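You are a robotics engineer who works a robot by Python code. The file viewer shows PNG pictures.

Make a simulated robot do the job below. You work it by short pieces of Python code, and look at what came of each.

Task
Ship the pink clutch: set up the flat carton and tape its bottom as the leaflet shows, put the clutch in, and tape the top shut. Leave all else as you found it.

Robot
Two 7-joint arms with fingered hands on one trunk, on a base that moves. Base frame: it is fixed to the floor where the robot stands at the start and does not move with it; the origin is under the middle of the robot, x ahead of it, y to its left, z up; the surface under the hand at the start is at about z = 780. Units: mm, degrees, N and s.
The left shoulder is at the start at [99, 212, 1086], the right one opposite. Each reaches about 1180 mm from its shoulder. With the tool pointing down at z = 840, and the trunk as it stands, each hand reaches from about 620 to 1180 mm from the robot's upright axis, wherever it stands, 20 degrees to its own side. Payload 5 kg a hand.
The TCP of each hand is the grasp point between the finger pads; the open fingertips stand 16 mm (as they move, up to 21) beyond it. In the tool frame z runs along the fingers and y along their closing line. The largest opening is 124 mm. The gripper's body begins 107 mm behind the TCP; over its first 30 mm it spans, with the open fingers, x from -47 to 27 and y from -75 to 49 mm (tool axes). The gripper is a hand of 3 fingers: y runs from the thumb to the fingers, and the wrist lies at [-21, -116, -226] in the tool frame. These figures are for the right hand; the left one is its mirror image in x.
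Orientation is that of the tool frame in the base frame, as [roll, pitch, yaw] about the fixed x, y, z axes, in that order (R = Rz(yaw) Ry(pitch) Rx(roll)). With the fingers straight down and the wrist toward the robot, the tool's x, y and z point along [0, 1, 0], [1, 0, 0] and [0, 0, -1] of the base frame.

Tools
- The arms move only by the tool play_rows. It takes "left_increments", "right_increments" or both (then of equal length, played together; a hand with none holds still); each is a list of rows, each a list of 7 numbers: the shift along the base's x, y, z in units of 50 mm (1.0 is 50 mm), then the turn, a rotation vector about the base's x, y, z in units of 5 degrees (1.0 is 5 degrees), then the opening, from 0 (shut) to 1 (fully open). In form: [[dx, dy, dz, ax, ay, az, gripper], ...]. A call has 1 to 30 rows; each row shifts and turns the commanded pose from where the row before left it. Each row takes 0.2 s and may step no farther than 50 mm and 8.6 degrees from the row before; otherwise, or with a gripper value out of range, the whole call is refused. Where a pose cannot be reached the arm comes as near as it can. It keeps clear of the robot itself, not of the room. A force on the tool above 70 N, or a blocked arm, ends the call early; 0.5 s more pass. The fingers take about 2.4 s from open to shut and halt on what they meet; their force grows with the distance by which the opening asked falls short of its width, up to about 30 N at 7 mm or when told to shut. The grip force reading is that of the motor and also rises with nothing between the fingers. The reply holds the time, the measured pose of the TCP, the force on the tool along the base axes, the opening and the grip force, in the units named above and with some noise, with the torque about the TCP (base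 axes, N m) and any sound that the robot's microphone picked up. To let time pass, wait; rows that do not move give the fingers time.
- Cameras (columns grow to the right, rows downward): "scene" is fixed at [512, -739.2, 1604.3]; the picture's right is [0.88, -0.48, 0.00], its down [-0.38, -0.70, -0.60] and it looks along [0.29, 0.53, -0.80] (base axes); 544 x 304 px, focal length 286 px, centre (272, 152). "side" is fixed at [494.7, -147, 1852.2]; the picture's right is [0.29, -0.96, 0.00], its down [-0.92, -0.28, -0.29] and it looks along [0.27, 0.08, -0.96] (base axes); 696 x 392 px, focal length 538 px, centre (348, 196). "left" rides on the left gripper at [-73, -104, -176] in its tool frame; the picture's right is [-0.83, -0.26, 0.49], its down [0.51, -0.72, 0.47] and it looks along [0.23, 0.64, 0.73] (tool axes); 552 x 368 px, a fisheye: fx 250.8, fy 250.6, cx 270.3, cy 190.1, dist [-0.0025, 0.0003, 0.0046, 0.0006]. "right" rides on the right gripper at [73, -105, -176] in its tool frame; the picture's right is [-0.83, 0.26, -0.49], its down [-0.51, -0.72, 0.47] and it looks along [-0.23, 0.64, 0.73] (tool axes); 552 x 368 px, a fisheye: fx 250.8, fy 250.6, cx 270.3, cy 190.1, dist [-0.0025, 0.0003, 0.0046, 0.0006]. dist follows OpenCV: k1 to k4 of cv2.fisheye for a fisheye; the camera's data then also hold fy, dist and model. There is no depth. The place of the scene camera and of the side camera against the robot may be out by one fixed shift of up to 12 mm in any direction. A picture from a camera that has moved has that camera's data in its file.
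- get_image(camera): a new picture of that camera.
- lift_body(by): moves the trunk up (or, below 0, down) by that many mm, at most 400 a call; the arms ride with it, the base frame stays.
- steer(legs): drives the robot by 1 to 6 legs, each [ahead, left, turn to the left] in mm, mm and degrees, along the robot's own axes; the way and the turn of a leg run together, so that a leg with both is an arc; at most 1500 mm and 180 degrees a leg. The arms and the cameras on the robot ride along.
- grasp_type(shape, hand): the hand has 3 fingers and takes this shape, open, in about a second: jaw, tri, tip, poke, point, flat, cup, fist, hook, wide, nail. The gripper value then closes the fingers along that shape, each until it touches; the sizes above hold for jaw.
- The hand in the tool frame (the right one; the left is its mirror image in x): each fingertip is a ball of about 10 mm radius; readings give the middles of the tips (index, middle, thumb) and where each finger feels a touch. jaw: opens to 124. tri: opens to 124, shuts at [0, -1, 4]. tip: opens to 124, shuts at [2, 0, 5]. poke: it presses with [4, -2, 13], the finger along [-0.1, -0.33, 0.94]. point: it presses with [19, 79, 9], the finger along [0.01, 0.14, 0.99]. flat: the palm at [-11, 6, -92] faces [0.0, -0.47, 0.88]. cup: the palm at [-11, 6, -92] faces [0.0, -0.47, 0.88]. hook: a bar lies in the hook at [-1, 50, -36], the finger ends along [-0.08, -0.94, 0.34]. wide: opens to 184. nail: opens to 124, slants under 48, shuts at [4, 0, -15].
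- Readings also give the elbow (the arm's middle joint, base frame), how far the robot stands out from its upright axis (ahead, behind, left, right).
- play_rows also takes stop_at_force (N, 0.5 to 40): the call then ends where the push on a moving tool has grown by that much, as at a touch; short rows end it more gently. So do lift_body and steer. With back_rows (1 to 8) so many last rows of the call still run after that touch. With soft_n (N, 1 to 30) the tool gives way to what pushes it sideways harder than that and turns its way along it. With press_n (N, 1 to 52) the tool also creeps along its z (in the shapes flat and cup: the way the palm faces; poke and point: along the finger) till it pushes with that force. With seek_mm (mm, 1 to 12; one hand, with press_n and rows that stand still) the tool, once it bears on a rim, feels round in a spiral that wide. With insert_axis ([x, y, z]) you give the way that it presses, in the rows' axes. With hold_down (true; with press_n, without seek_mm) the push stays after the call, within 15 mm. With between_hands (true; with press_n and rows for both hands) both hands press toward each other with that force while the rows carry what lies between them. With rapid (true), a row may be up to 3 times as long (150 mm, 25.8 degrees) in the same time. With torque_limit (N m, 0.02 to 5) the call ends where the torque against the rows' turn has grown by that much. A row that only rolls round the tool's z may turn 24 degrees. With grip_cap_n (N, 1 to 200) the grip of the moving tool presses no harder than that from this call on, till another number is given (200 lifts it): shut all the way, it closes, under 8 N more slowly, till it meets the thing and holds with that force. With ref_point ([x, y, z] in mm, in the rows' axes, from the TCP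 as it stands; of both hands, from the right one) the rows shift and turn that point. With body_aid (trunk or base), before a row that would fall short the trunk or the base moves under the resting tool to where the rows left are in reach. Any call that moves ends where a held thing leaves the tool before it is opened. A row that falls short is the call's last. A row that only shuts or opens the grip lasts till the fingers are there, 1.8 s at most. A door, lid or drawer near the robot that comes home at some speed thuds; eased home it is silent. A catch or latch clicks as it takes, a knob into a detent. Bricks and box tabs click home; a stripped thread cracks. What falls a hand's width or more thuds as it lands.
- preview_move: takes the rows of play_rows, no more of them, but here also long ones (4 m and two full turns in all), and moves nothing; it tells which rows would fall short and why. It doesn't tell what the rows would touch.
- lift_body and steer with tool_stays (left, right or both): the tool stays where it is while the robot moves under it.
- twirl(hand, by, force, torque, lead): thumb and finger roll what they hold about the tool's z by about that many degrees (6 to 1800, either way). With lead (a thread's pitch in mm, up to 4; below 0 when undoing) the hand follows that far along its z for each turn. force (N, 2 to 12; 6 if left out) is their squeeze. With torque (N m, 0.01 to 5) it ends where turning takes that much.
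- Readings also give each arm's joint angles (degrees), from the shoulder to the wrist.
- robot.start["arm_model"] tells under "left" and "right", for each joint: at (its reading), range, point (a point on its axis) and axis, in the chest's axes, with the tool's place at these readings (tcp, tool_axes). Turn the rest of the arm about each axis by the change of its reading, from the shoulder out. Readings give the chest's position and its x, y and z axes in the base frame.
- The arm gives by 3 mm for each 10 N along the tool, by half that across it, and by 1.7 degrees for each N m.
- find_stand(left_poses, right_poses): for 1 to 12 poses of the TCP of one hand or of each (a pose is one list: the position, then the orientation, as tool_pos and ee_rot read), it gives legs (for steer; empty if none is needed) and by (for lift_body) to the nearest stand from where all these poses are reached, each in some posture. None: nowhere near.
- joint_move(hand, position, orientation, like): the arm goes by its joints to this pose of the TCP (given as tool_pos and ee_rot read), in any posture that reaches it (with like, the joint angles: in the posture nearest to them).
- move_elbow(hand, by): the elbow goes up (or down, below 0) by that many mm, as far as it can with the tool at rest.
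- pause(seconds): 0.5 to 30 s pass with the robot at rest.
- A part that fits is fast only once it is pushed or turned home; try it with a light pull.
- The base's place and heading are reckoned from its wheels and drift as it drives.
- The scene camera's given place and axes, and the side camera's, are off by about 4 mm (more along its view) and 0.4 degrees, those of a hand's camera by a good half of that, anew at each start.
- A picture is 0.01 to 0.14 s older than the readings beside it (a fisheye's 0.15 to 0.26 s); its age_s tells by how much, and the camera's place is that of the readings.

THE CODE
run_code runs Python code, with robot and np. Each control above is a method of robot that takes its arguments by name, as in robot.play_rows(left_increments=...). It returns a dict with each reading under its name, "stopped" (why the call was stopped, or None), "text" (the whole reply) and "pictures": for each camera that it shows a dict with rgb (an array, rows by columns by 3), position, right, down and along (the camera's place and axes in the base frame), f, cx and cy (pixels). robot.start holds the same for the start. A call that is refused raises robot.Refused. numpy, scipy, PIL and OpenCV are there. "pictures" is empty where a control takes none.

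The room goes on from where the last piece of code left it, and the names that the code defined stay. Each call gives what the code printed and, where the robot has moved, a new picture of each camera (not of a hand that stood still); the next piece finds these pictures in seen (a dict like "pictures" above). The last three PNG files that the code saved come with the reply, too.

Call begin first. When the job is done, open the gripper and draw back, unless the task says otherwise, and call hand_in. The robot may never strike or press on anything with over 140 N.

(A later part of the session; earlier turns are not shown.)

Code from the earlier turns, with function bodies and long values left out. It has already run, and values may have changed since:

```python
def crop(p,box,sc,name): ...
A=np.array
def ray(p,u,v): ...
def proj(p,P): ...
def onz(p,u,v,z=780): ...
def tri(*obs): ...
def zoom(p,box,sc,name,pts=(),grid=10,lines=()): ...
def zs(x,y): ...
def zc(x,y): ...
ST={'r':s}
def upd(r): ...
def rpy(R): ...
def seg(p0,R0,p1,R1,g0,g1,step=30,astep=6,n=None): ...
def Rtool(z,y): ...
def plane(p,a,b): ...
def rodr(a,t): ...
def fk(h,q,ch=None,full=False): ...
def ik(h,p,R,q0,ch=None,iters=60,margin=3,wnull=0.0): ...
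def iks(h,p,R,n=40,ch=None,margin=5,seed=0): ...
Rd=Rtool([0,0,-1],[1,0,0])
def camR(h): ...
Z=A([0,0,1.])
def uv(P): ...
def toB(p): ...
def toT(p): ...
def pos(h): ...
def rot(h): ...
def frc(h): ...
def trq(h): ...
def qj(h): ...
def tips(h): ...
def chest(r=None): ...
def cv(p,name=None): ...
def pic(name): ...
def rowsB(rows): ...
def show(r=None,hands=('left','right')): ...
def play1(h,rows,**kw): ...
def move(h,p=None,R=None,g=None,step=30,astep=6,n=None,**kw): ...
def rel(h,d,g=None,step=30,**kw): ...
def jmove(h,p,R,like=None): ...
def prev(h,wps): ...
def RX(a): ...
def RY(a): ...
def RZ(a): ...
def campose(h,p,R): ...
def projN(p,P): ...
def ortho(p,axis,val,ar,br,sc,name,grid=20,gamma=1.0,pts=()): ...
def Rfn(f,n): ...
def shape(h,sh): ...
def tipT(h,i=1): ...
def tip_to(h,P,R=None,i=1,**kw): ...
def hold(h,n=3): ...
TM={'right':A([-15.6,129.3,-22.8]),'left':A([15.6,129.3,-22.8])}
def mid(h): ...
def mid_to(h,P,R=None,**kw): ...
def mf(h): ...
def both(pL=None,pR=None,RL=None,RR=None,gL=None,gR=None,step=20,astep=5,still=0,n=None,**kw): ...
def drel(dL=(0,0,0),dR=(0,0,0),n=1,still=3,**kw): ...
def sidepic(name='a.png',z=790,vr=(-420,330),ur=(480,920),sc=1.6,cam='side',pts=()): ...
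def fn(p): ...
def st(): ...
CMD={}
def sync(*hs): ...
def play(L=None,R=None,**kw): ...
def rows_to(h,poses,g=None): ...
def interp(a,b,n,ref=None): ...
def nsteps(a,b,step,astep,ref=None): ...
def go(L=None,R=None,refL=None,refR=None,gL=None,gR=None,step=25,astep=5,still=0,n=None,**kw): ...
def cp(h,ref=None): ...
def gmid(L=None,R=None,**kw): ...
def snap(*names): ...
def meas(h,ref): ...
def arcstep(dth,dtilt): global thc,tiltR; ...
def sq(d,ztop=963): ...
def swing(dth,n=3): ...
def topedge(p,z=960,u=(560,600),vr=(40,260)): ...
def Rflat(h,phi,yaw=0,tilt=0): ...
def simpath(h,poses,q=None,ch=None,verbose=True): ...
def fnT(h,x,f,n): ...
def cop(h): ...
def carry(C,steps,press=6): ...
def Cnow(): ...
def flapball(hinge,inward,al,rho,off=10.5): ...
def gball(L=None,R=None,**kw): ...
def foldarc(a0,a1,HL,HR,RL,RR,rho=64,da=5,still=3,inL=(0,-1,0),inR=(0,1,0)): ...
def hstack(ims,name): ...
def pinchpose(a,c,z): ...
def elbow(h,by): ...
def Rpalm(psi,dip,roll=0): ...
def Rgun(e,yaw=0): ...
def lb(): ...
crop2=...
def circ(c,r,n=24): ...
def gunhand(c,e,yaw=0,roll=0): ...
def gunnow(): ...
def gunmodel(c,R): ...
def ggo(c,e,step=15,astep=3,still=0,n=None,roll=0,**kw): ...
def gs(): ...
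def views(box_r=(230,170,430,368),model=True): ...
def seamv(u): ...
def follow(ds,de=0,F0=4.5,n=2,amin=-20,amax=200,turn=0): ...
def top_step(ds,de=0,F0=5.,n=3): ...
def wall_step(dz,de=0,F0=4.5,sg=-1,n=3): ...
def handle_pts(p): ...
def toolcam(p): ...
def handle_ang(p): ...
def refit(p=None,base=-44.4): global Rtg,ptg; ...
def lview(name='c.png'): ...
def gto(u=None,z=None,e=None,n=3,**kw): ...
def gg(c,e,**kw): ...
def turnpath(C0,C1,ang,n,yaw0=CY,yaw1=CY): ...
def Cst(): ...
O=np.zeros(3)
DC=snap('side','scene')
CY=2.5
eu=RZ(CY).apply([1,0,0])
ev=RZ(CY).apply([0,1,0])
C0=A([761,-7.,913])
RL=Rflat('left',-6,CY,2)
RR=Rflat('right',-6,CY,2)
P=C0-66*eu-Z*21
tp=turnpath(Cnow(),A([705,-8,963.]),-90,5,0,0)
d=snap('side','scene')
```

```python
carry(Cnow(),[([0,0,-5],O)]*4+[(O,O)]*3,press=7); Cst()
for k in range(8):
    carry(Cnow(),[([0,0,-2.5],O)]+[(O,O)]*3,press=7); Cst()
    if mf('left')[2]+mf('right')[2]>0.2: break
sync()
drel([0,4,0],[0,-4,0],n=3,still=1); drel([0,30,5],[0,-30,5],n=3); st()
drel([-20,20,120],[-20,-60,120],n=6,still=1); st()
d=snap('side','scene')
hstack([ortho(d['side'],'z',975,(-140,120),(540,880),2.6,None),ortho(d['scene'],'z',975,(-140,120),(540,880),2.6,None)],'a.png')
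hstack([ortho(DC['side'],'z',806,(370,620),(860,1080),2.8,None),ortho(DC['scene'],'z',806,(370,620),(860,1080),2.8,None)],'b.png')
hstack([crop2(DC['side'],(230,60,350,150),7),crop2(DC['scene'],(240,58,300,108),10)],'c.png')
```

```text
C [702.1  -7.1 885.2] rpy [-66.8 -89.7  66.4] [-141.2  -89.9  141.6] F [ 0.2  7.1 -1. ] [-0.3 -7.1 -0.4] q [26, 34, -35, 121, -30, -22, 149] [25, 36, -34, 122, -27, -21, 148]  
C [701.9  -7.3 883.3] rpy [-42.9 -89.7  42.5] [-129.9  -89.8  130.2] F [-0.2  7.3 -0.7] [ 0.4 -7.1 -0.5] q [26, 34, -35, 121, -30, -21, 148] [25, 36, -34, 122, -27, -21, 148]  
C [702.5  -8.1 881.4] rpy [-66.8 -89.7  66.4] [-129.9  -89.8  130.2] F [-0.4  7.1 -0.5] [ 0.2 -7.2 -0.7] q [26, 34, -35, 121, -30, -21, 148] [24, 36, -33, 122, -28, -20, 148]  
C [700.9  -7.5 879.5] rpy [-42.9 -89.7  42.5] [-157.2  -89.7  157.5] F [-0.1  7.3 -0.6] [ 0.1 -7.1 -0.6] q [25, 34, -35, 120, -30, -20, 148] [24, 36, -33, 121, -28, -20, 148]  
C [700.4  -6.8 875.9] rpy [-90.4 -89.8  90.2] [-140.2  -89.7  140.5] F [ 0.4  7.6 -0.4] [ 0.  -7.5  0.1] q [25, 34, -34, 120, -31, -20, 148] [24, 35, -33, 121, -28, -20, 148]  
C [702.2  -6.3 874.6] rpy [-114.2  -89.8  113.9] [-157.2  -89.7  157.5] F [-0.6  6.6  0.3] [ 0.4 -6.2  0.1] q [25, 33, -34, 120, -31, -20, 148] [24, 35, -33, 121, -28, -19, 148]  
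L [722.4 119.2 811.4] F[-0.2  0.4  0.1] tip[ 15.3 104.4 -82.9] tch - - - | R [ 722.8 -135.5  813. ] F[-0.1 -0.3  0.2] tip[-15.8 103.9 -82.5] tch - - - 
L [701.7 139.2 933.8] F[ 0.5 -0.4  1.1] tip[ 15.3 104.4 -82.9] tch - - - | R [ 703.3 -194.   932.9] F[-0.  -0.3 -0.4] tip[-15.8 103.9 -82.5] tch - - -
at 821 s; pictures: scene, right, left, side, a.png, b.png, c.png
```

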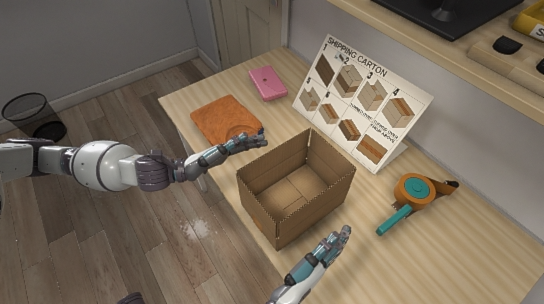

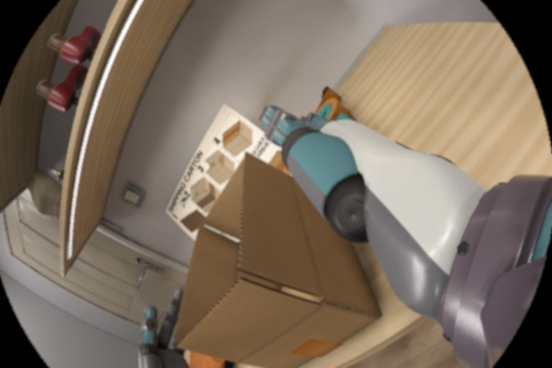

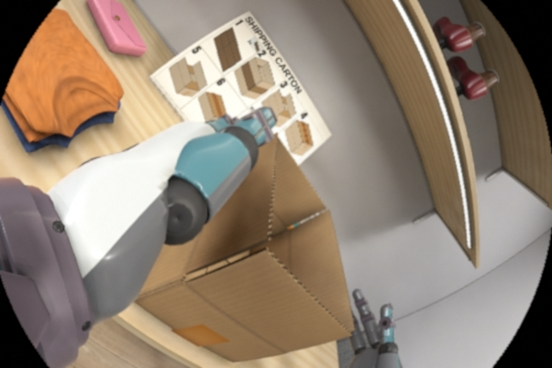

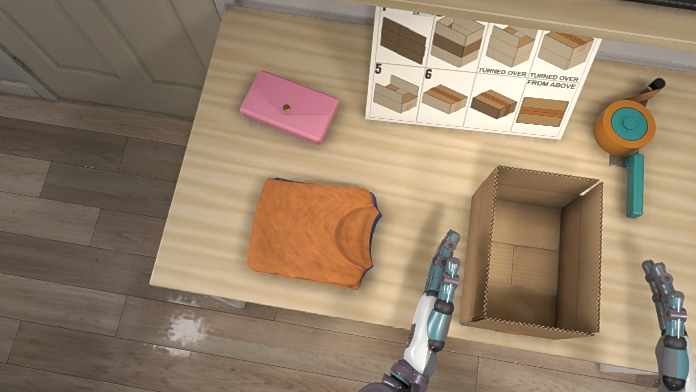

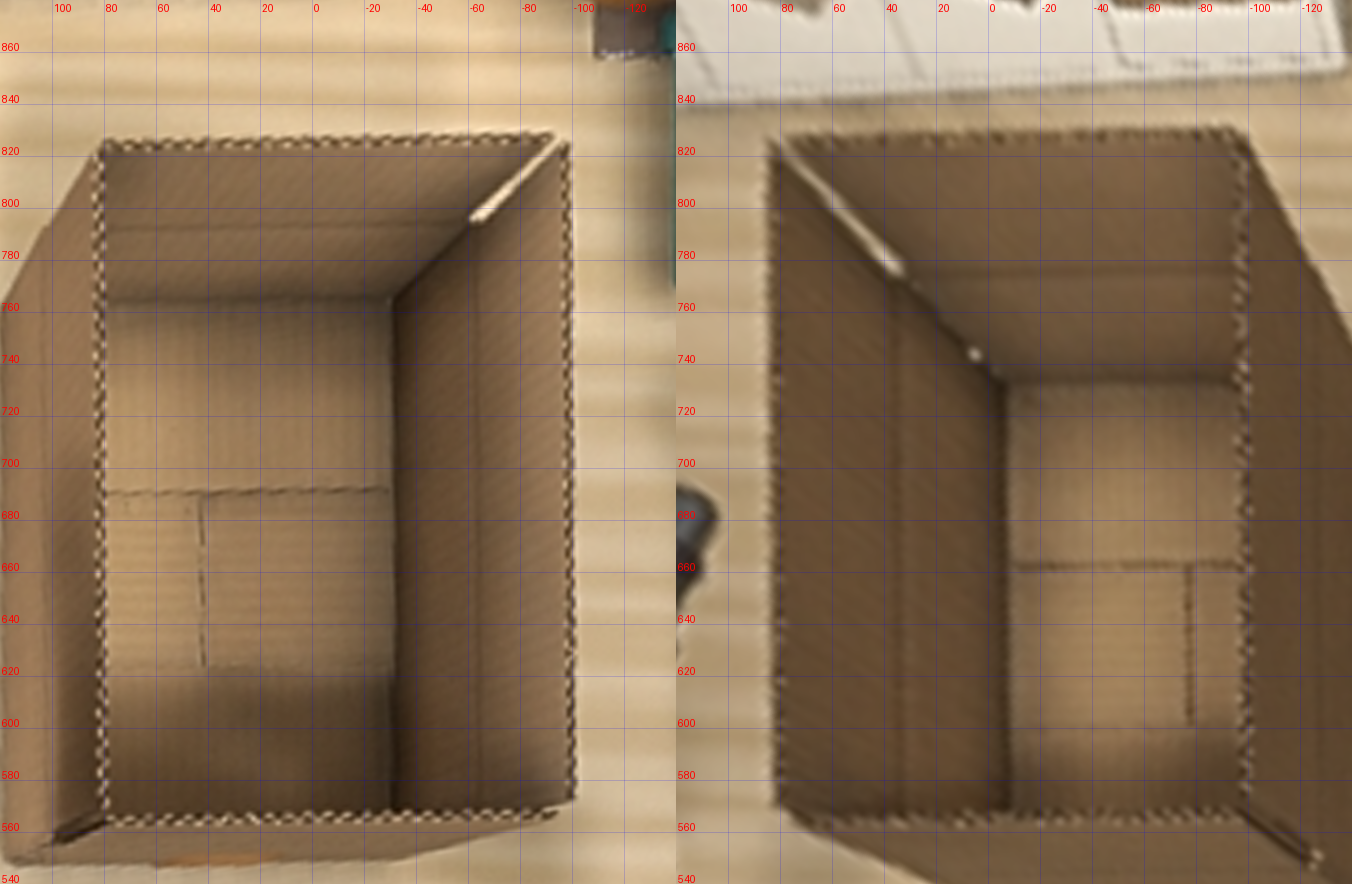

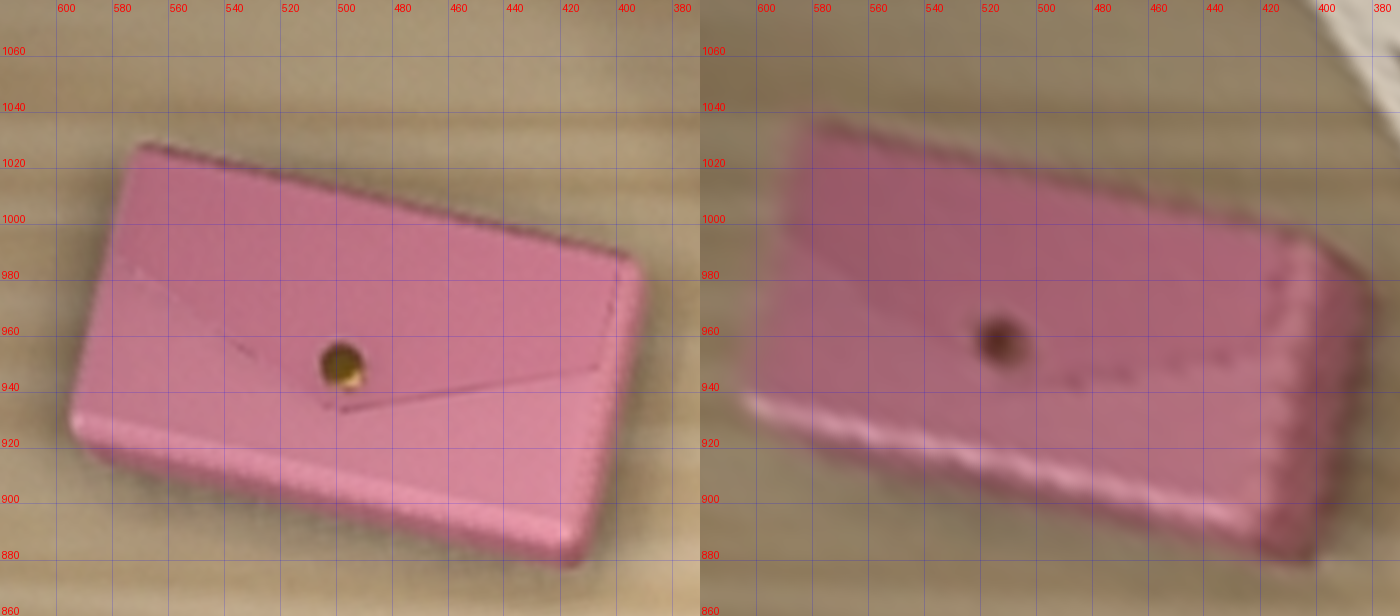

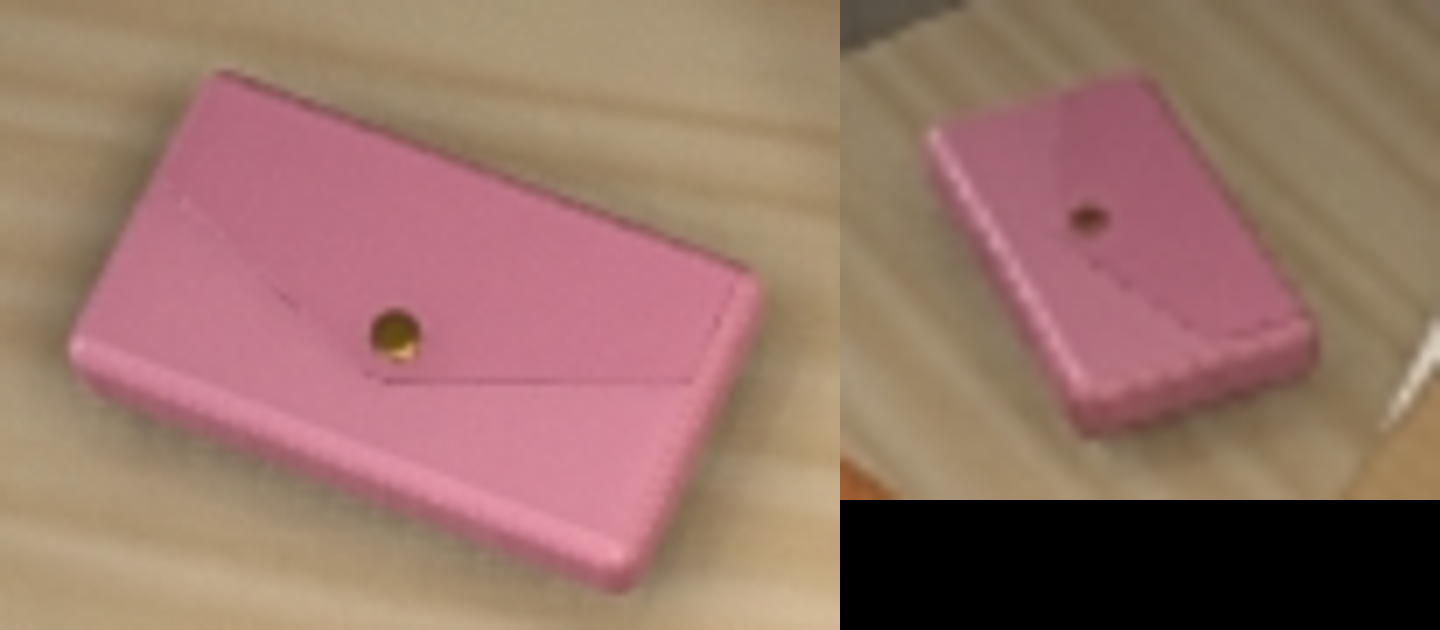

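```python
Rc=RZ(-12.7)*Rd
a=CMD['left']; w=[(A([640,300,1000.]),a[1]),(A([800,420,1000.]),RZ(-30)*Rd),(A([940,492,930.]),Rc),(A([951,492,797.]),Rc)]
ps=[]
for b in w:
    ps+=interp(a,b,4); a=b
o=simpath('left',ps)
print(CMD['left'][0])
```

```text
l [608. 125. 969.] q [ 25.  53. -25. 134. -14. -25. 151.] e 0.1 elb [ 91. 589. 930.] wr [404. 277. 967.]
l [619. 184. 979.] q [ 20.  59. -17. 132. -12. -18. 156.] e 0.1 elb [ 75. 620. 972.] wr [414. 336. 977.]
l [629. 242. 990.] q [ 14.  64.  -8. 129. -10. -12. 159.] e 0.1 elb [  58.  641. 1010.] wr [425. 394. 988.]
l [ 640.  300. 1000.] q [  8.  67.   1. 125.  -9.  -5. 162.] e 0.1 elb [  44.  655. 1041.] wr [436. 452. 998.]
l [ 680.  330. 1000.] q [ 46.  85. -36. 115. -21.   6. 168.] e 0.2 elb [ 122.  689. 1177.] wr [ 510.  510. 1059.]
l [ 720.  360. 1000.] q [ 152.   78. -142.  106.  -32.   16.  169.] e 0.1 elb [ 192.  677. 1272.] wr [ 586.  536. 1126.]
l [ 760.  390. 1000.] q [ 155.   68. -144.   98.  -48.   27.  169.] e 0.2 elb [ 252.  649. 1326.] wr [ 654.  528. 1185.]
l [ 800.  420. 1000.] q [ 155.   58. -144.   91.  -60.   34.  164.] e 0.0 elb [ 306.  611. 1368.] wr [ 710.  496. 1226.]
l [835. 438. 982.] q [ 151.   55. -143.   85.  -58.   32.  164.] e 0.0 elb [ 334.  596. 1361.] wr [ 740.  507. 1208.]
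l [870. 456. 965.] q [ 146.   52. -142.   78.  -56.   31.  165.] e 0.0 elb [ 361.  580. 1350.] wr [ 770.  518. 1191.]
l [905. 474. 948.] q [ 142.   49. -140.   71.  -54.   30.  165.] e 0.0 elb [ 389.  561. 1334.] wr [ 800.  528. 1173.]
l [940. 492. 930.] q [ 136.   46. -138.   62.  -51.   31.  165.] e 0.0 elb [ 417.  540. 1312.] wr [ 832.  538. 1156.]
l [943. 492. 897.] q [ 133.   45. -137.   60.  -50.   29.  164.] e 0.0 elb [ 425.  536. 1292.] wr [ 834.  538. 1122.]
l [946. 492. 864.] q [ 129.   44. -135.   58.  -49.   27.  162.] e 0.0 elb [ 433.  531. 1270.] wr [ 837.  538. 1089.]
l [948. 492. 830.] q [ 125.   44. -133.   55.  -48.   26.  160.] e 0.0 elb [ 440.  525. 1246.] wr [ 840.  538. 1056.]
l [951. 492. 797.] q [ 121.   43. -131.   52.  -46.   26.  157.] e 0.0 elb [ 447.  518. 1221.] wr [ 843.  538. 1023.]
[597.2  67.1 958.4]
at 821 s; pictures: none, as the robot has not moved
```

```python
a=CMD['left']
R1_=Rflat('left',25,0,10); p1_=A([700,220,1000.])-R1_.apply(TM['left'])
w=[(p1_,R1_),(A([720,300,1010.]),RZ(-70)*Rd),(A([940,492,930.]),Rc),(A([951,492,797.]),Rc)]
ps=[]
for b in w:
    ps+=interp(a,b,4); a=b
o=simpath('left',ps)
print('box')
Rb=RX(0)*RZ(-80)*Rd
o=simpath('left',interp(w[2],(A([720,200,1040.]),RZ(-60)*Rd),3)+interp((A([720,200,1040.]),RZ(-60)*Rd),(A([697,-8,1040.]),RX(12)*Rb),3)+[(A([697,-8,810.]),RX(12)*Rb)],q=o[11][0])
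```

```text
l [614.  90. 997.] q [ 44.  59. -37. 139.  11. -41. 148.] e 0.0 elb [175. 611. 977.] wr [ 421.  248. 1043.]
l [ 631.  113. 1035.] q [ 60.  65. -41. 137.  42. -46. 145.] e 0.0 elb [ 214.  639. 1055.] wr [ 460.  278. 1126.]
l [ 648.  136. 1073.] q [ 73.  67. -42. 131.  71. -55. 137.] e 0.0 elb [ 242.  644. 1097.] wr [ 511.  308. 1201.]
l [ 665.  158. 1112.] q [ 82.  64. -42. 122.  91. -69. 132.] e 0.0 elb [ 278.  634. 1115.] wr [ 570.  337. 1266.]
l [ 679.  194. 1086.] q [ 81.  63. -41. 112.  96. -69.  84.] e 0.3 elb [ 282.  629. 1105.] wr [ 622.  383. 1246.]
l [ 693.  229. 1061.] q [ 82.  59. -40. 104.  98. -74.  41.] e 0.1 elb [ 305.  613. 1094.] wr [ 669.  407. 1241.]
l [ 706.  265. 1035.] q [ 83.  56. -40.  99.  98. -79.   1.] e 0.0 elb [ 325.  600. 1089.] wr [ 697.  414. 1241.]
l [ 720.  300. 1010.] q [ 83.  56. -40.  98.  96. -82. -37.] e 0.0 elb [ 325.  598. 1086.] wr [ 700.  416. 1235.]
l [775. 348. 990.] q [ 83.  56. -41.  91.  89. -77. -31.] e 0.0 elb [ 328.  596. 1085.] wr [ 727.  456. 1216.]
l [830. 396. 970.] q [ 84.  54. -42.  83.  82. -72. -24.] e 0.0 elb [ 340.  587. 1083.] wr [ 757.  489. 1196.]
l [885. 444. 950.] q [ 87.  51. -43.  74.  75. -68. -16.] e 0.1 elb [ 362.  571. 1083.] wr [ 791.  516. 1176.]
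l [940. 492. 930.] q [ 90.  47. -44.  62.  67. -64.  -9.] e 0.1 elb [ 394.  544. 1087.] wr [ 832.  538. 1156.]
l [943. 492. 897.] q [ 88.  46. -45.  60.  66. -62. -10.] e 0.0 elb [ 394.  538. 1075.] wr [ 834.  538. 1122.]
l [946. 492. 864.] q [ 87.  45. -45.  58.  67. -59. -11.] e 0.0 elb [ 395.  532. 1063.] wr [ 837.  538. 1089.]
l [948. 492. 830.] q [ 85.  43. -45.  55.  67. -57. -13.] e 0.0 elb [ 397.  523. 1051.] wr [ 840.  538. 1056.]
l [951. 492. 797.] q [ 84.  42. -45.  52.  67. -54. -15.] e 0.0 elb [ 401.  513. 1040.] wr [ 843.  538. 1022.]
box
l [867. 395. 967.] q [ 86.  51. -43.  81.  73. -70. -10.] e 0.3 elb [ 359.  573. 1082.] wr [ 775.  469. 1192.]
l [ 793.  297. 1003.] q [ 85.  53. -43.  95.  80. -75. -13.] e 0.0 elb [ 351.  579. 1082.] wr [ 725.  393. 1229.]
l [ 720.  200. 1040.] q [ 87.  50. -43. 106.  85. -80. -15.] e 0.0 elb [ 368.  566. 1083.] wr [ 681.  311. 1265.]
l [ 712.  131. 1040.] q [ 91.  43. -47. 106.  83. -84. -14.] e 0.0 elb [ 414.  521. 1082.] wr [ 688.  230. 1273.]
l [ 705.   61. 1040.] q [ 95.  35. -52. 104.  81. -88. -14.] e 0.0 elb [ 458.  468. 1087.] wr [ 694.  146. 1280.]
l [ 697.   -8. 1040.] q [ 98.  27. -56. 101.  80. -91. -15.] e 0.0 elb [ 495.  407. 1097.] wr [ 698.   60. 1285.]
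l [697.  -8. 810.] q [ 83.  29. -63.  97.  68. -77. -23.] e 0.0 elb [441. 415. 991.] wr [ 698.   60. 1055.]
at 821 s; pictures: none, as the robot has not moved
```

```python
drel([-10,60,20],[0,0,0],n=3,still=0)
go(L=w[0],step=25,astep=5); go(L=w[1],step=25,astep=7,still=1)
shape('left','wide'); sync('left')
go(L=([925,492,930],Rc),gL=0.8,step=25,astep=5,still=4); show(hands=['left'])
print(ST['r']['left_fingertips'])
d=snap('side','scene','left'); D1=d
zoom(d['left'],(0,0,552,368),2.5,'a.png',grid=20)
ortho(d['left'],'z',812,(370,620),(860,1080),3.5,'b.png')
```

```text
t 834.1 stopped: None
  left [925.3 490.7 928.3] z [-0.01, 0.01, -1.0] y [0.97, -0.22, -0.01] F [ 1.  -0.2  0.4] T [0.02, 0.01, -0.01] gap 147.7 gf 0.0 q [87, 47, -41, 65, 64, -66, -8] elb [383, 547, 1077]
    left_mean force : [0.16, 0.3, -0.27]
    right_mean force : [0.16, 0.06, 0.03]
[[-8.0, 83.4, -2.8], [14.5, 82.7, -1.7], [0.8, -84.3, -5.0]]
at 834 s; pictures: scene, left, side, a.png, b.png
```

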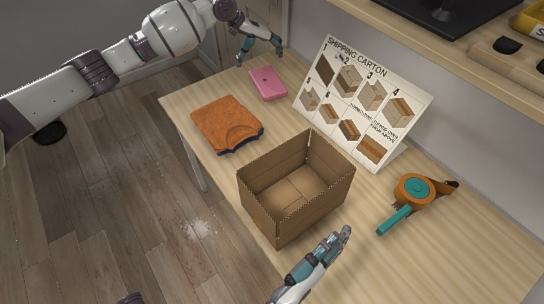

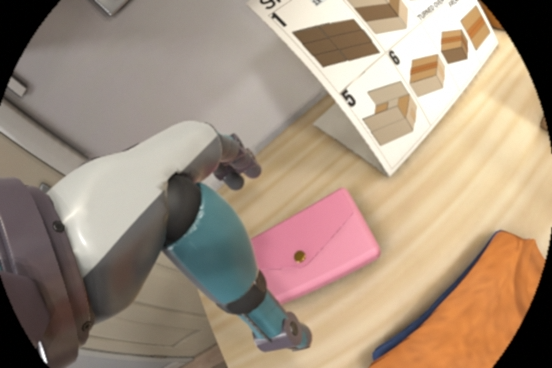

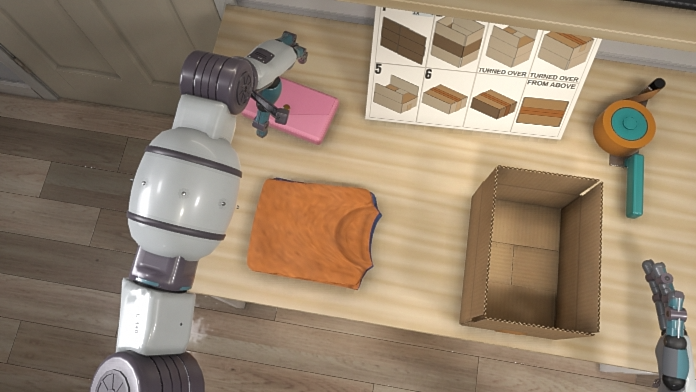

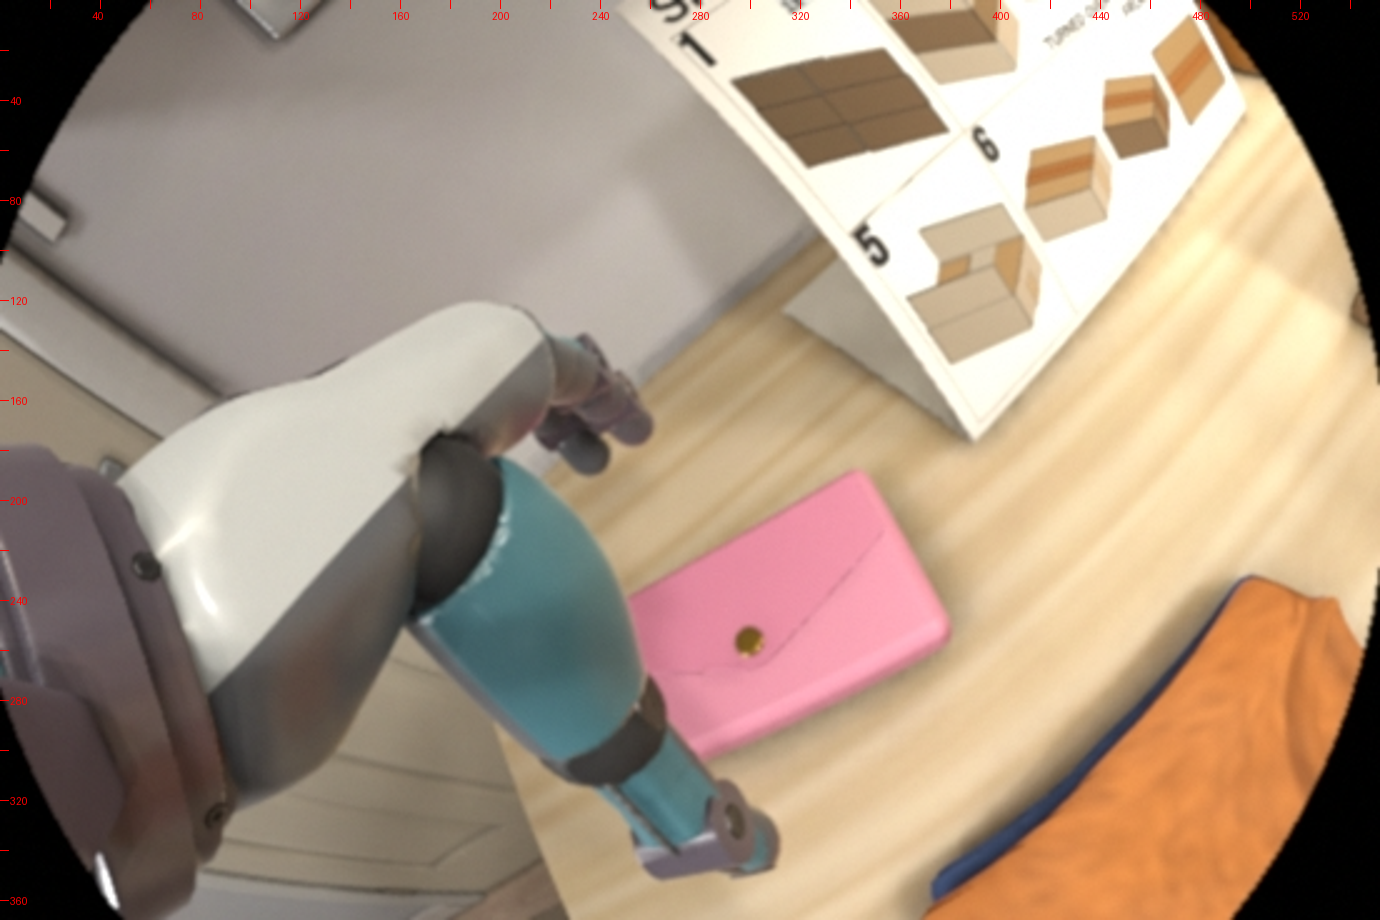

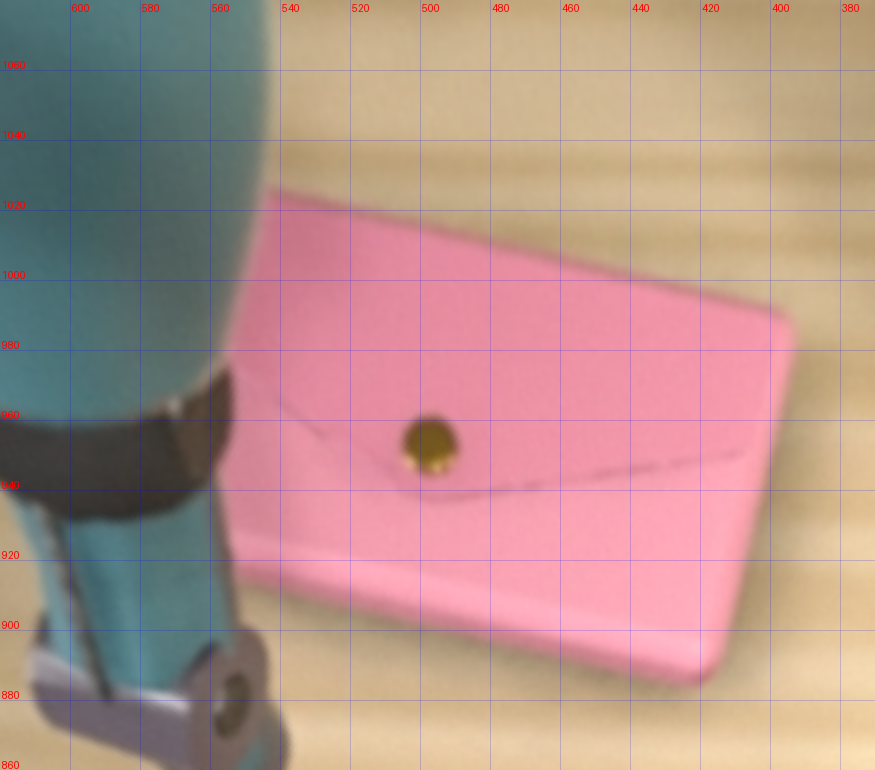

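```python
Rc2=RZ(-12.7)*RY(2)*Rd
print(Rc2.apply([0,62,4]),Rc2.apply([0,-62,2]))
go(L=([957,495,850],Rc2),gL=0.73,step=20,still=2)
p=pic('left'); ortho(p,'z',812,(370,620),(860,1080),3,'b.png',pts=tips('left'))
go(L=([957,495,801],Rc2),step=8,still=3,stop_at_force=5); print(pos('left'),mf('left'),tips('left'),ST['r']['stopped'],ST['r']['left_touch'] if 'left_touch' in ST['r'] else '')
d=snap('side','scene','left')
hstack([crop2(d['side'],(220,50,360,160),5),crop2(d['scene'],(230,40,310,115),8)],'a.png')
```

```text
[ 60.3 -13.6  -6.2] [-60.5  13.6   0.2]
[957.1 493.6 800.9] [-0.2 -0.1  0.2] [[1030.   468.5  796.4]
 [1035.1  490.4  796. ]
 [ 880.7  511.1  805.2]] None
at 838 s; pictures: scene, left, side, b.png, a.png
```

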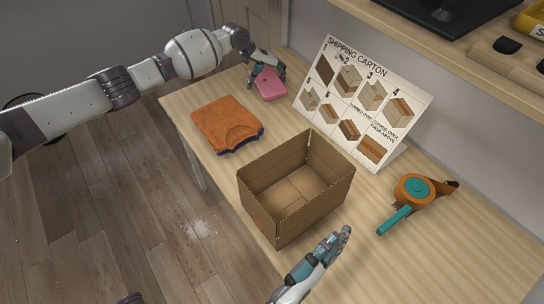

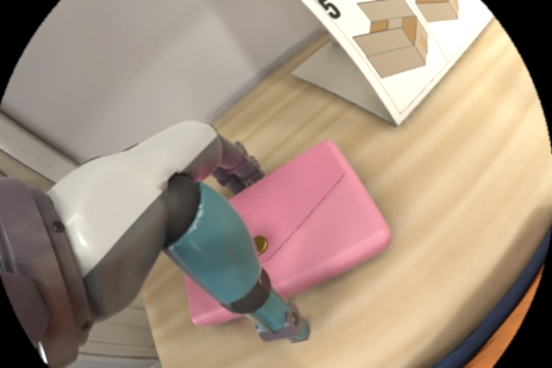

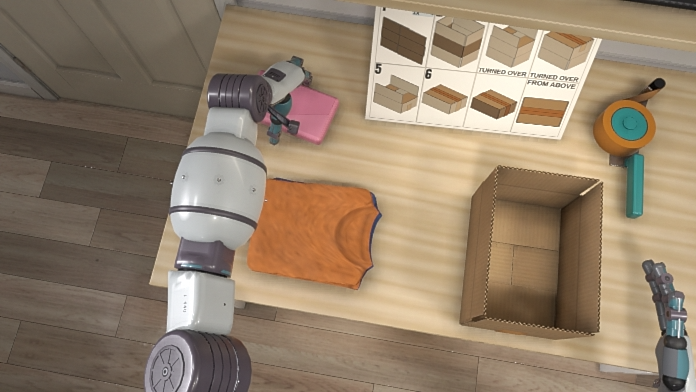

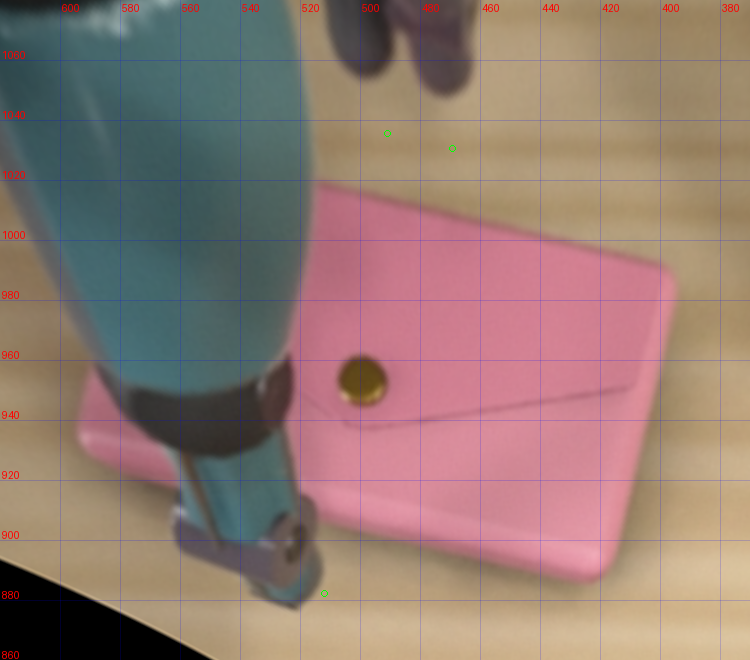

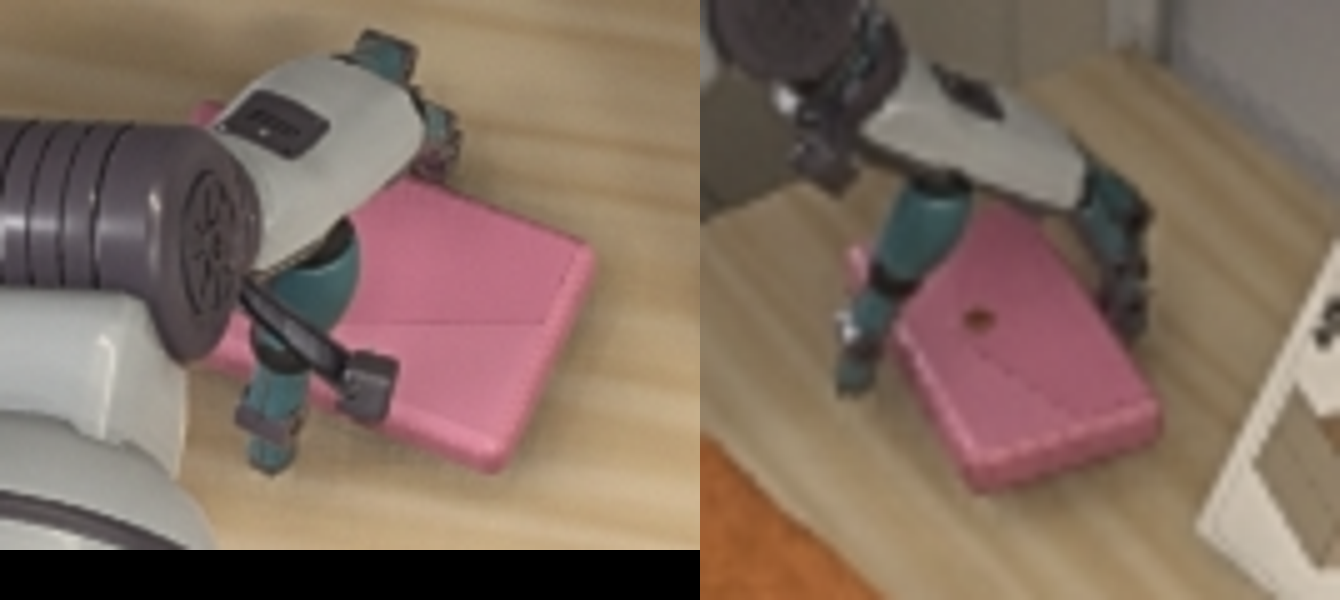

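```python
go(L=([958,495,799.5],Rc2),gL=0.62,n=2,still=2); print(tips('left'),mf('left'))
go(L=(None,None),gL=0.0,n=1,still=6,grip_cap_n=18); show(hands=['left']); print(tips('left'))
go(L=(cp('left')+[0,0,25],None),step=6,still=4); show(hands=['left'])
d=snap('side','scene','left'); 
hstack([crop2(d['side'],(220,50,360,160),5),crop2(d['scene'],(230,40,310,115),8)],'a.png')
```

```text
[[1020.7  470.4  791.7]
 [1026.3  494.4  792. ]
 [ 890.9  508.8  798.3]] [ 1.1 -0.1  0.6]
t 841.9 stopped: None
  left [957.5 493.5 799.3] z [-0.03, 0.01, -1.0] y [0.97, -0.22, -0.03] F [ 0.2 -1.1 -0.7] T [-0.06, -0.12, 0.01] gap 111.3 gf 18.1 q [86, 39, -42, 48, 65, -57, -18] elb [419, 493, 1039]
    left_mean force : [-0.2, 0.01, 1.83]
    left_touch : [[-9.3, 55.1, -15.1], [16.5, 56.3, 4.6], [-0.6, -55.2, -11.0]]
    right_mean force : [-0.16, 0.11, -0.16]
[[1018.6  471.1  791.6]
 [1021.6  495.   792.5]
 [ 894.1  508.3  797.2]]
t 843.8 stopped: None
  left [958.4 495.5 823.1] z [-0.04, 0.01, -1.0] y [0.97, -0.22, -0.04] F [-1.   0.  -2.7] T [-0.02, -0.02, -0.01] gap 111.3 gf 17.6 q [87, 40, -44, 49, 65, -59, -16] elb [418, 500, 1054]
    left_mean force : [0.14, -0.05, -2.72]
    left_touch : [[-10.2, 54.8, -14.9], [16.5, 55.9, 5.7], [-1.8, -55.3, -10.9]]
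    right_mean force : [0.11, -0.21, 0.15]
at 844 s; pictures: scene, left, side, a.png
```

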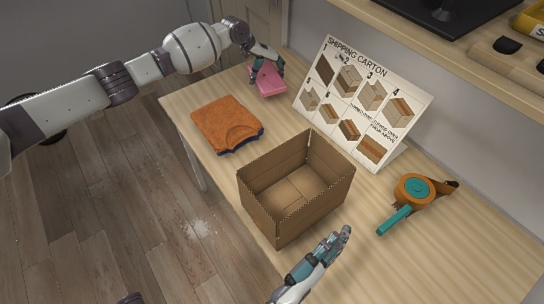

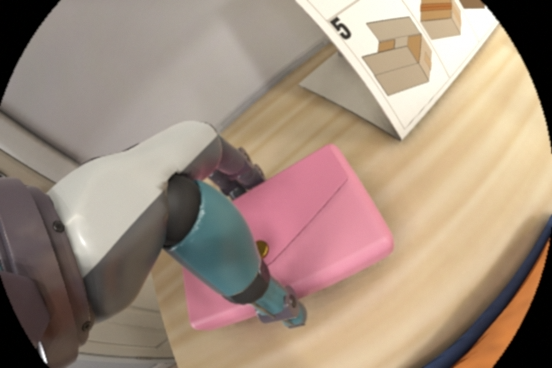

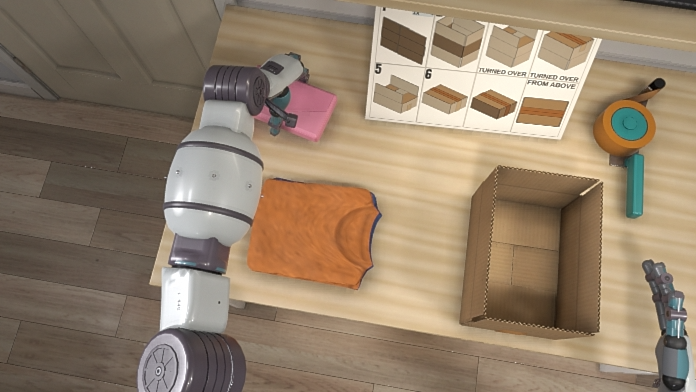

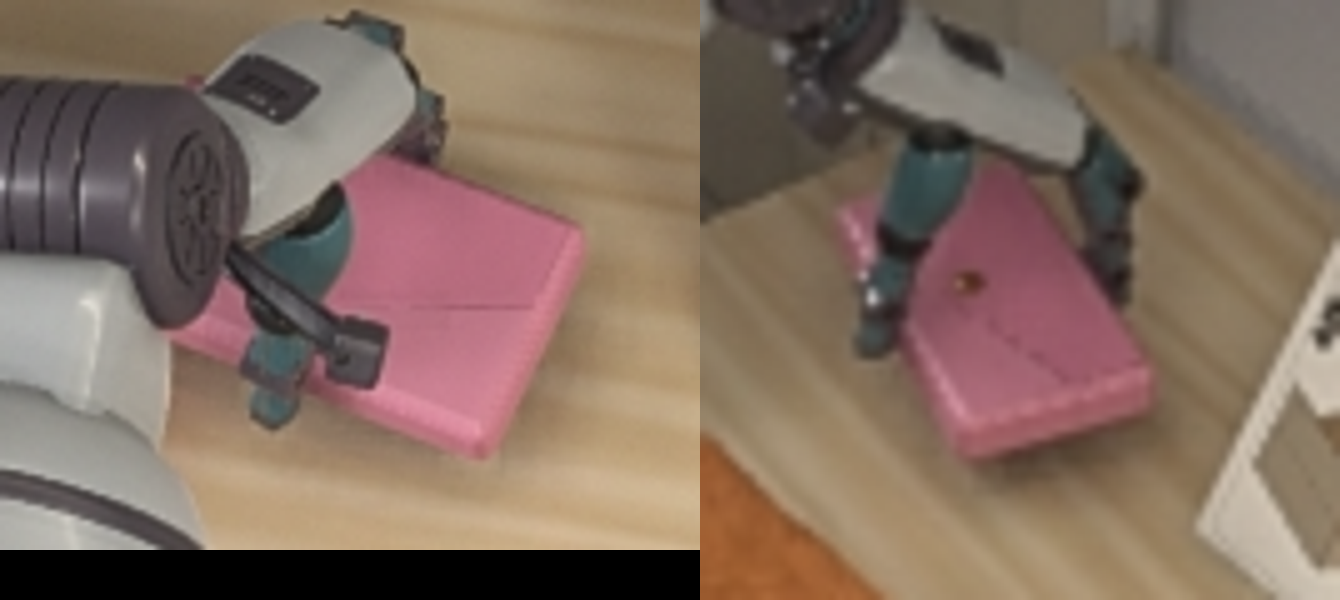

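```python
go(L=([930,490,930],Rc2),step=18)
go(L=([760,300,1030],RZ(-50)*RY(2)*Rd),step=20,astep=4)
Rb=RX(10)*RZ(-90+0.6)*Rd
go(L=([697,-1,1030],Rb),step=20,astep=4,still=4); show(hands=['left']); print(tips('left'))
d=snap('side','scene','left','right')
hstack([crop2(d['side'],(400,120,660,392),2.8),crop2(d['scene'],(200,60,400,270),3.6)],'a.png')
ortho(d['right'],'u',697,(-160,200),(800,1250),2.2,'b.png')
```

```text
t 852.9 stopped: None
  left [ 698.6   -3.5 1029.4] z [0.01, 0.18, -0.98] y [0.01, -0.98, -0.18] F [-0.7 -0.4 -1.9] T [0.01, -0.01, 0.05] gap 110.8 gf 17.8 q [96, 26, -54, 98, 84, -93, -26] elb [489, 403, 1079]
    left_mean force : [-0.11, -0.22, -2.72]
    left_touch : [[-8.6, 54.5, -15.0], [15.8, 55.3, 4.5], [-1.3, -54.9, -10.6]]
    right_mean force : [-0.25, -0.04, -0.15]
[[ 691.2  -65.4 1013.2]
 [ 715.2  -64.5 1012.6]
 [ 698.4   61.8 1037.2]]
at 853 s; pictures: scene, left, side, a.png, b.png
```

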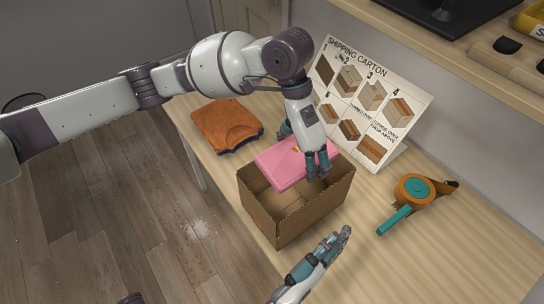

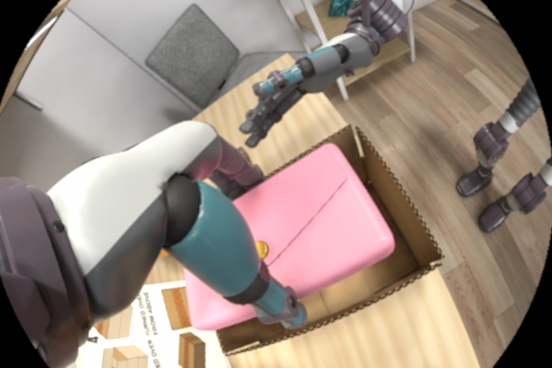

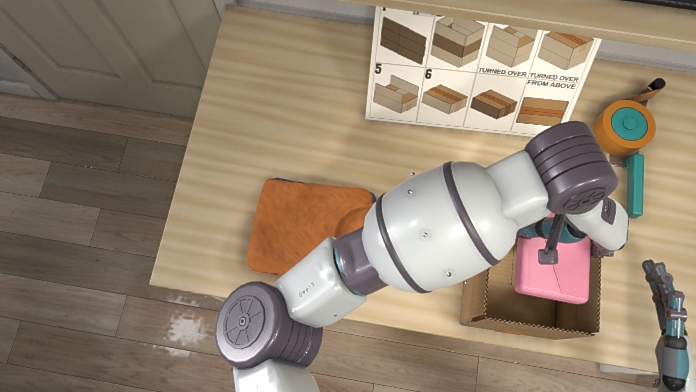

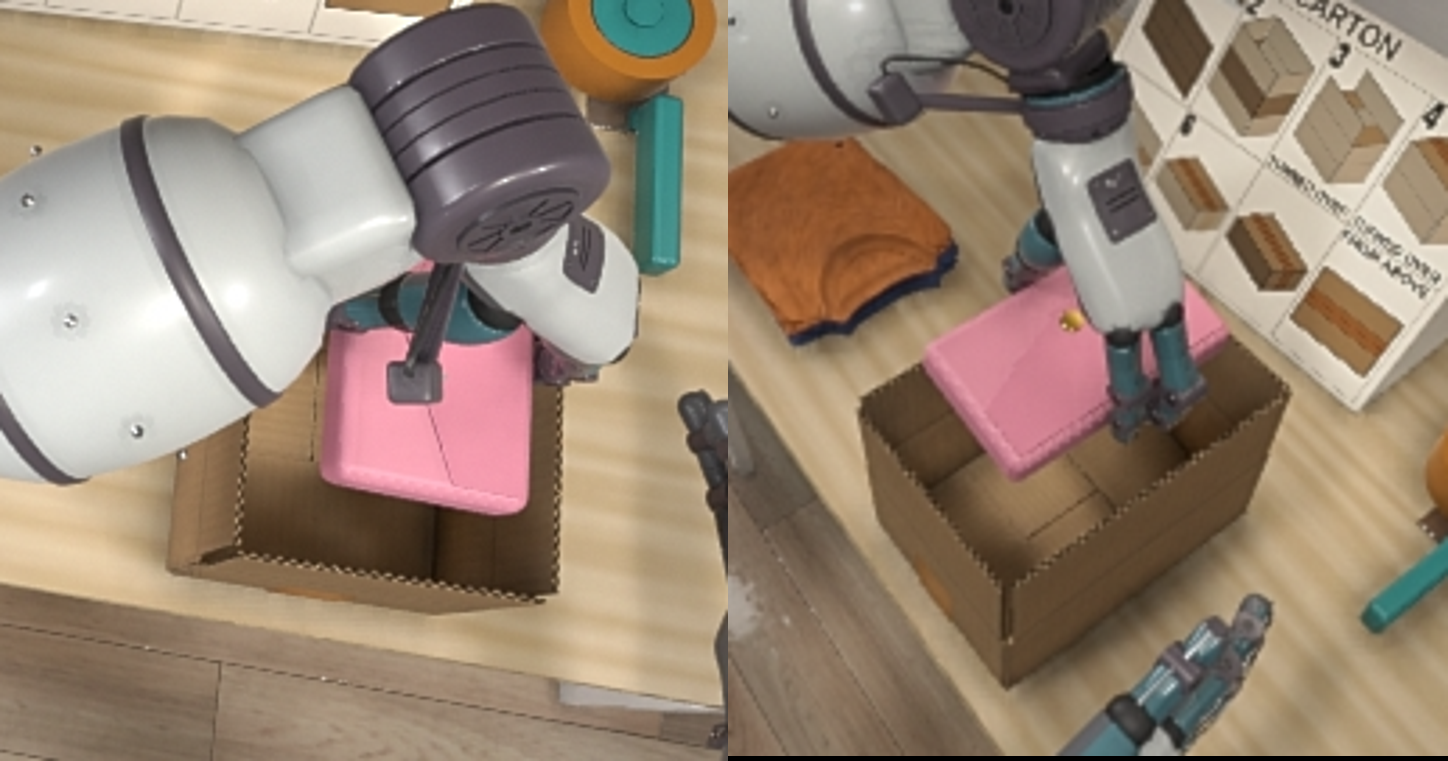

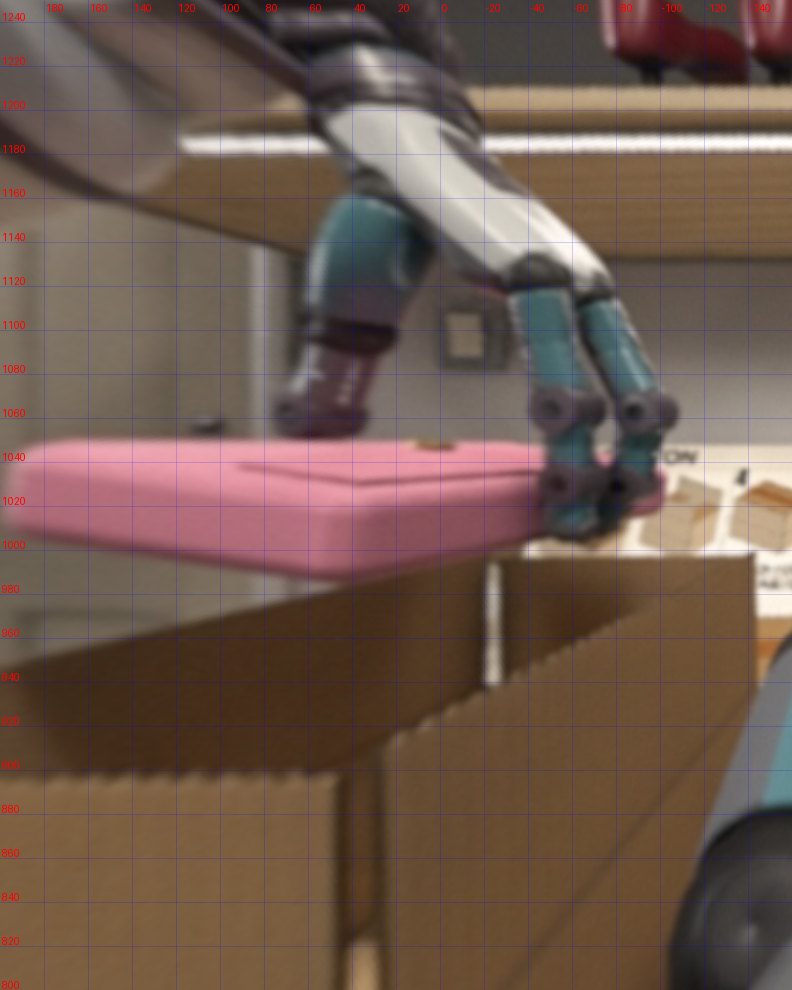

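```python
elbow('left',60); sync('left'); print(qj('left').round(),toT(ST['r']['left_elbow']))
for z in (990,950,900,860):
    go(L=([697,-2.5,z],Rb),step=10,still=3,stop_at_force=4); print(pos('left'),mf('left'),ST['r']['stopped'],toT(ST['r']['left_elbow']))
    if ST['r']['stopped']: break
d=snap('side','scene','left','right')
hstack([crop2(d['side'],(400,120,660,392),2.8),crop2(d['scene'],(200,60,400,270),3.6)],'a.png')
zoom(d['right'],(60,100,400,368),3.5,'b.png',grid=0)
```

```text
[105.  31. -67.  98.  92. -83. -26.] [ 493.1  432.1 1142.1]
[697.5  -2.4 989.5] [-0.3 -0.1 -2.7] None [ 486.7  434.9 1124. ]
[696.3  -0.9 948.1] [ 0.  -0.3 -2.4] None [ 481.1  438.3 1105.7]
[697.5  -1.6 898.6] [ 0.4 -0.2 -2.6] None [ 472.7  437.7 1082.4]
[694.9  -1.4 859.2] [-0.2 -0.2 -2.8] None [ 467.8  438.9 1063.2]
at 864 s; pictures: scene, left, side, a.png, b.png
```

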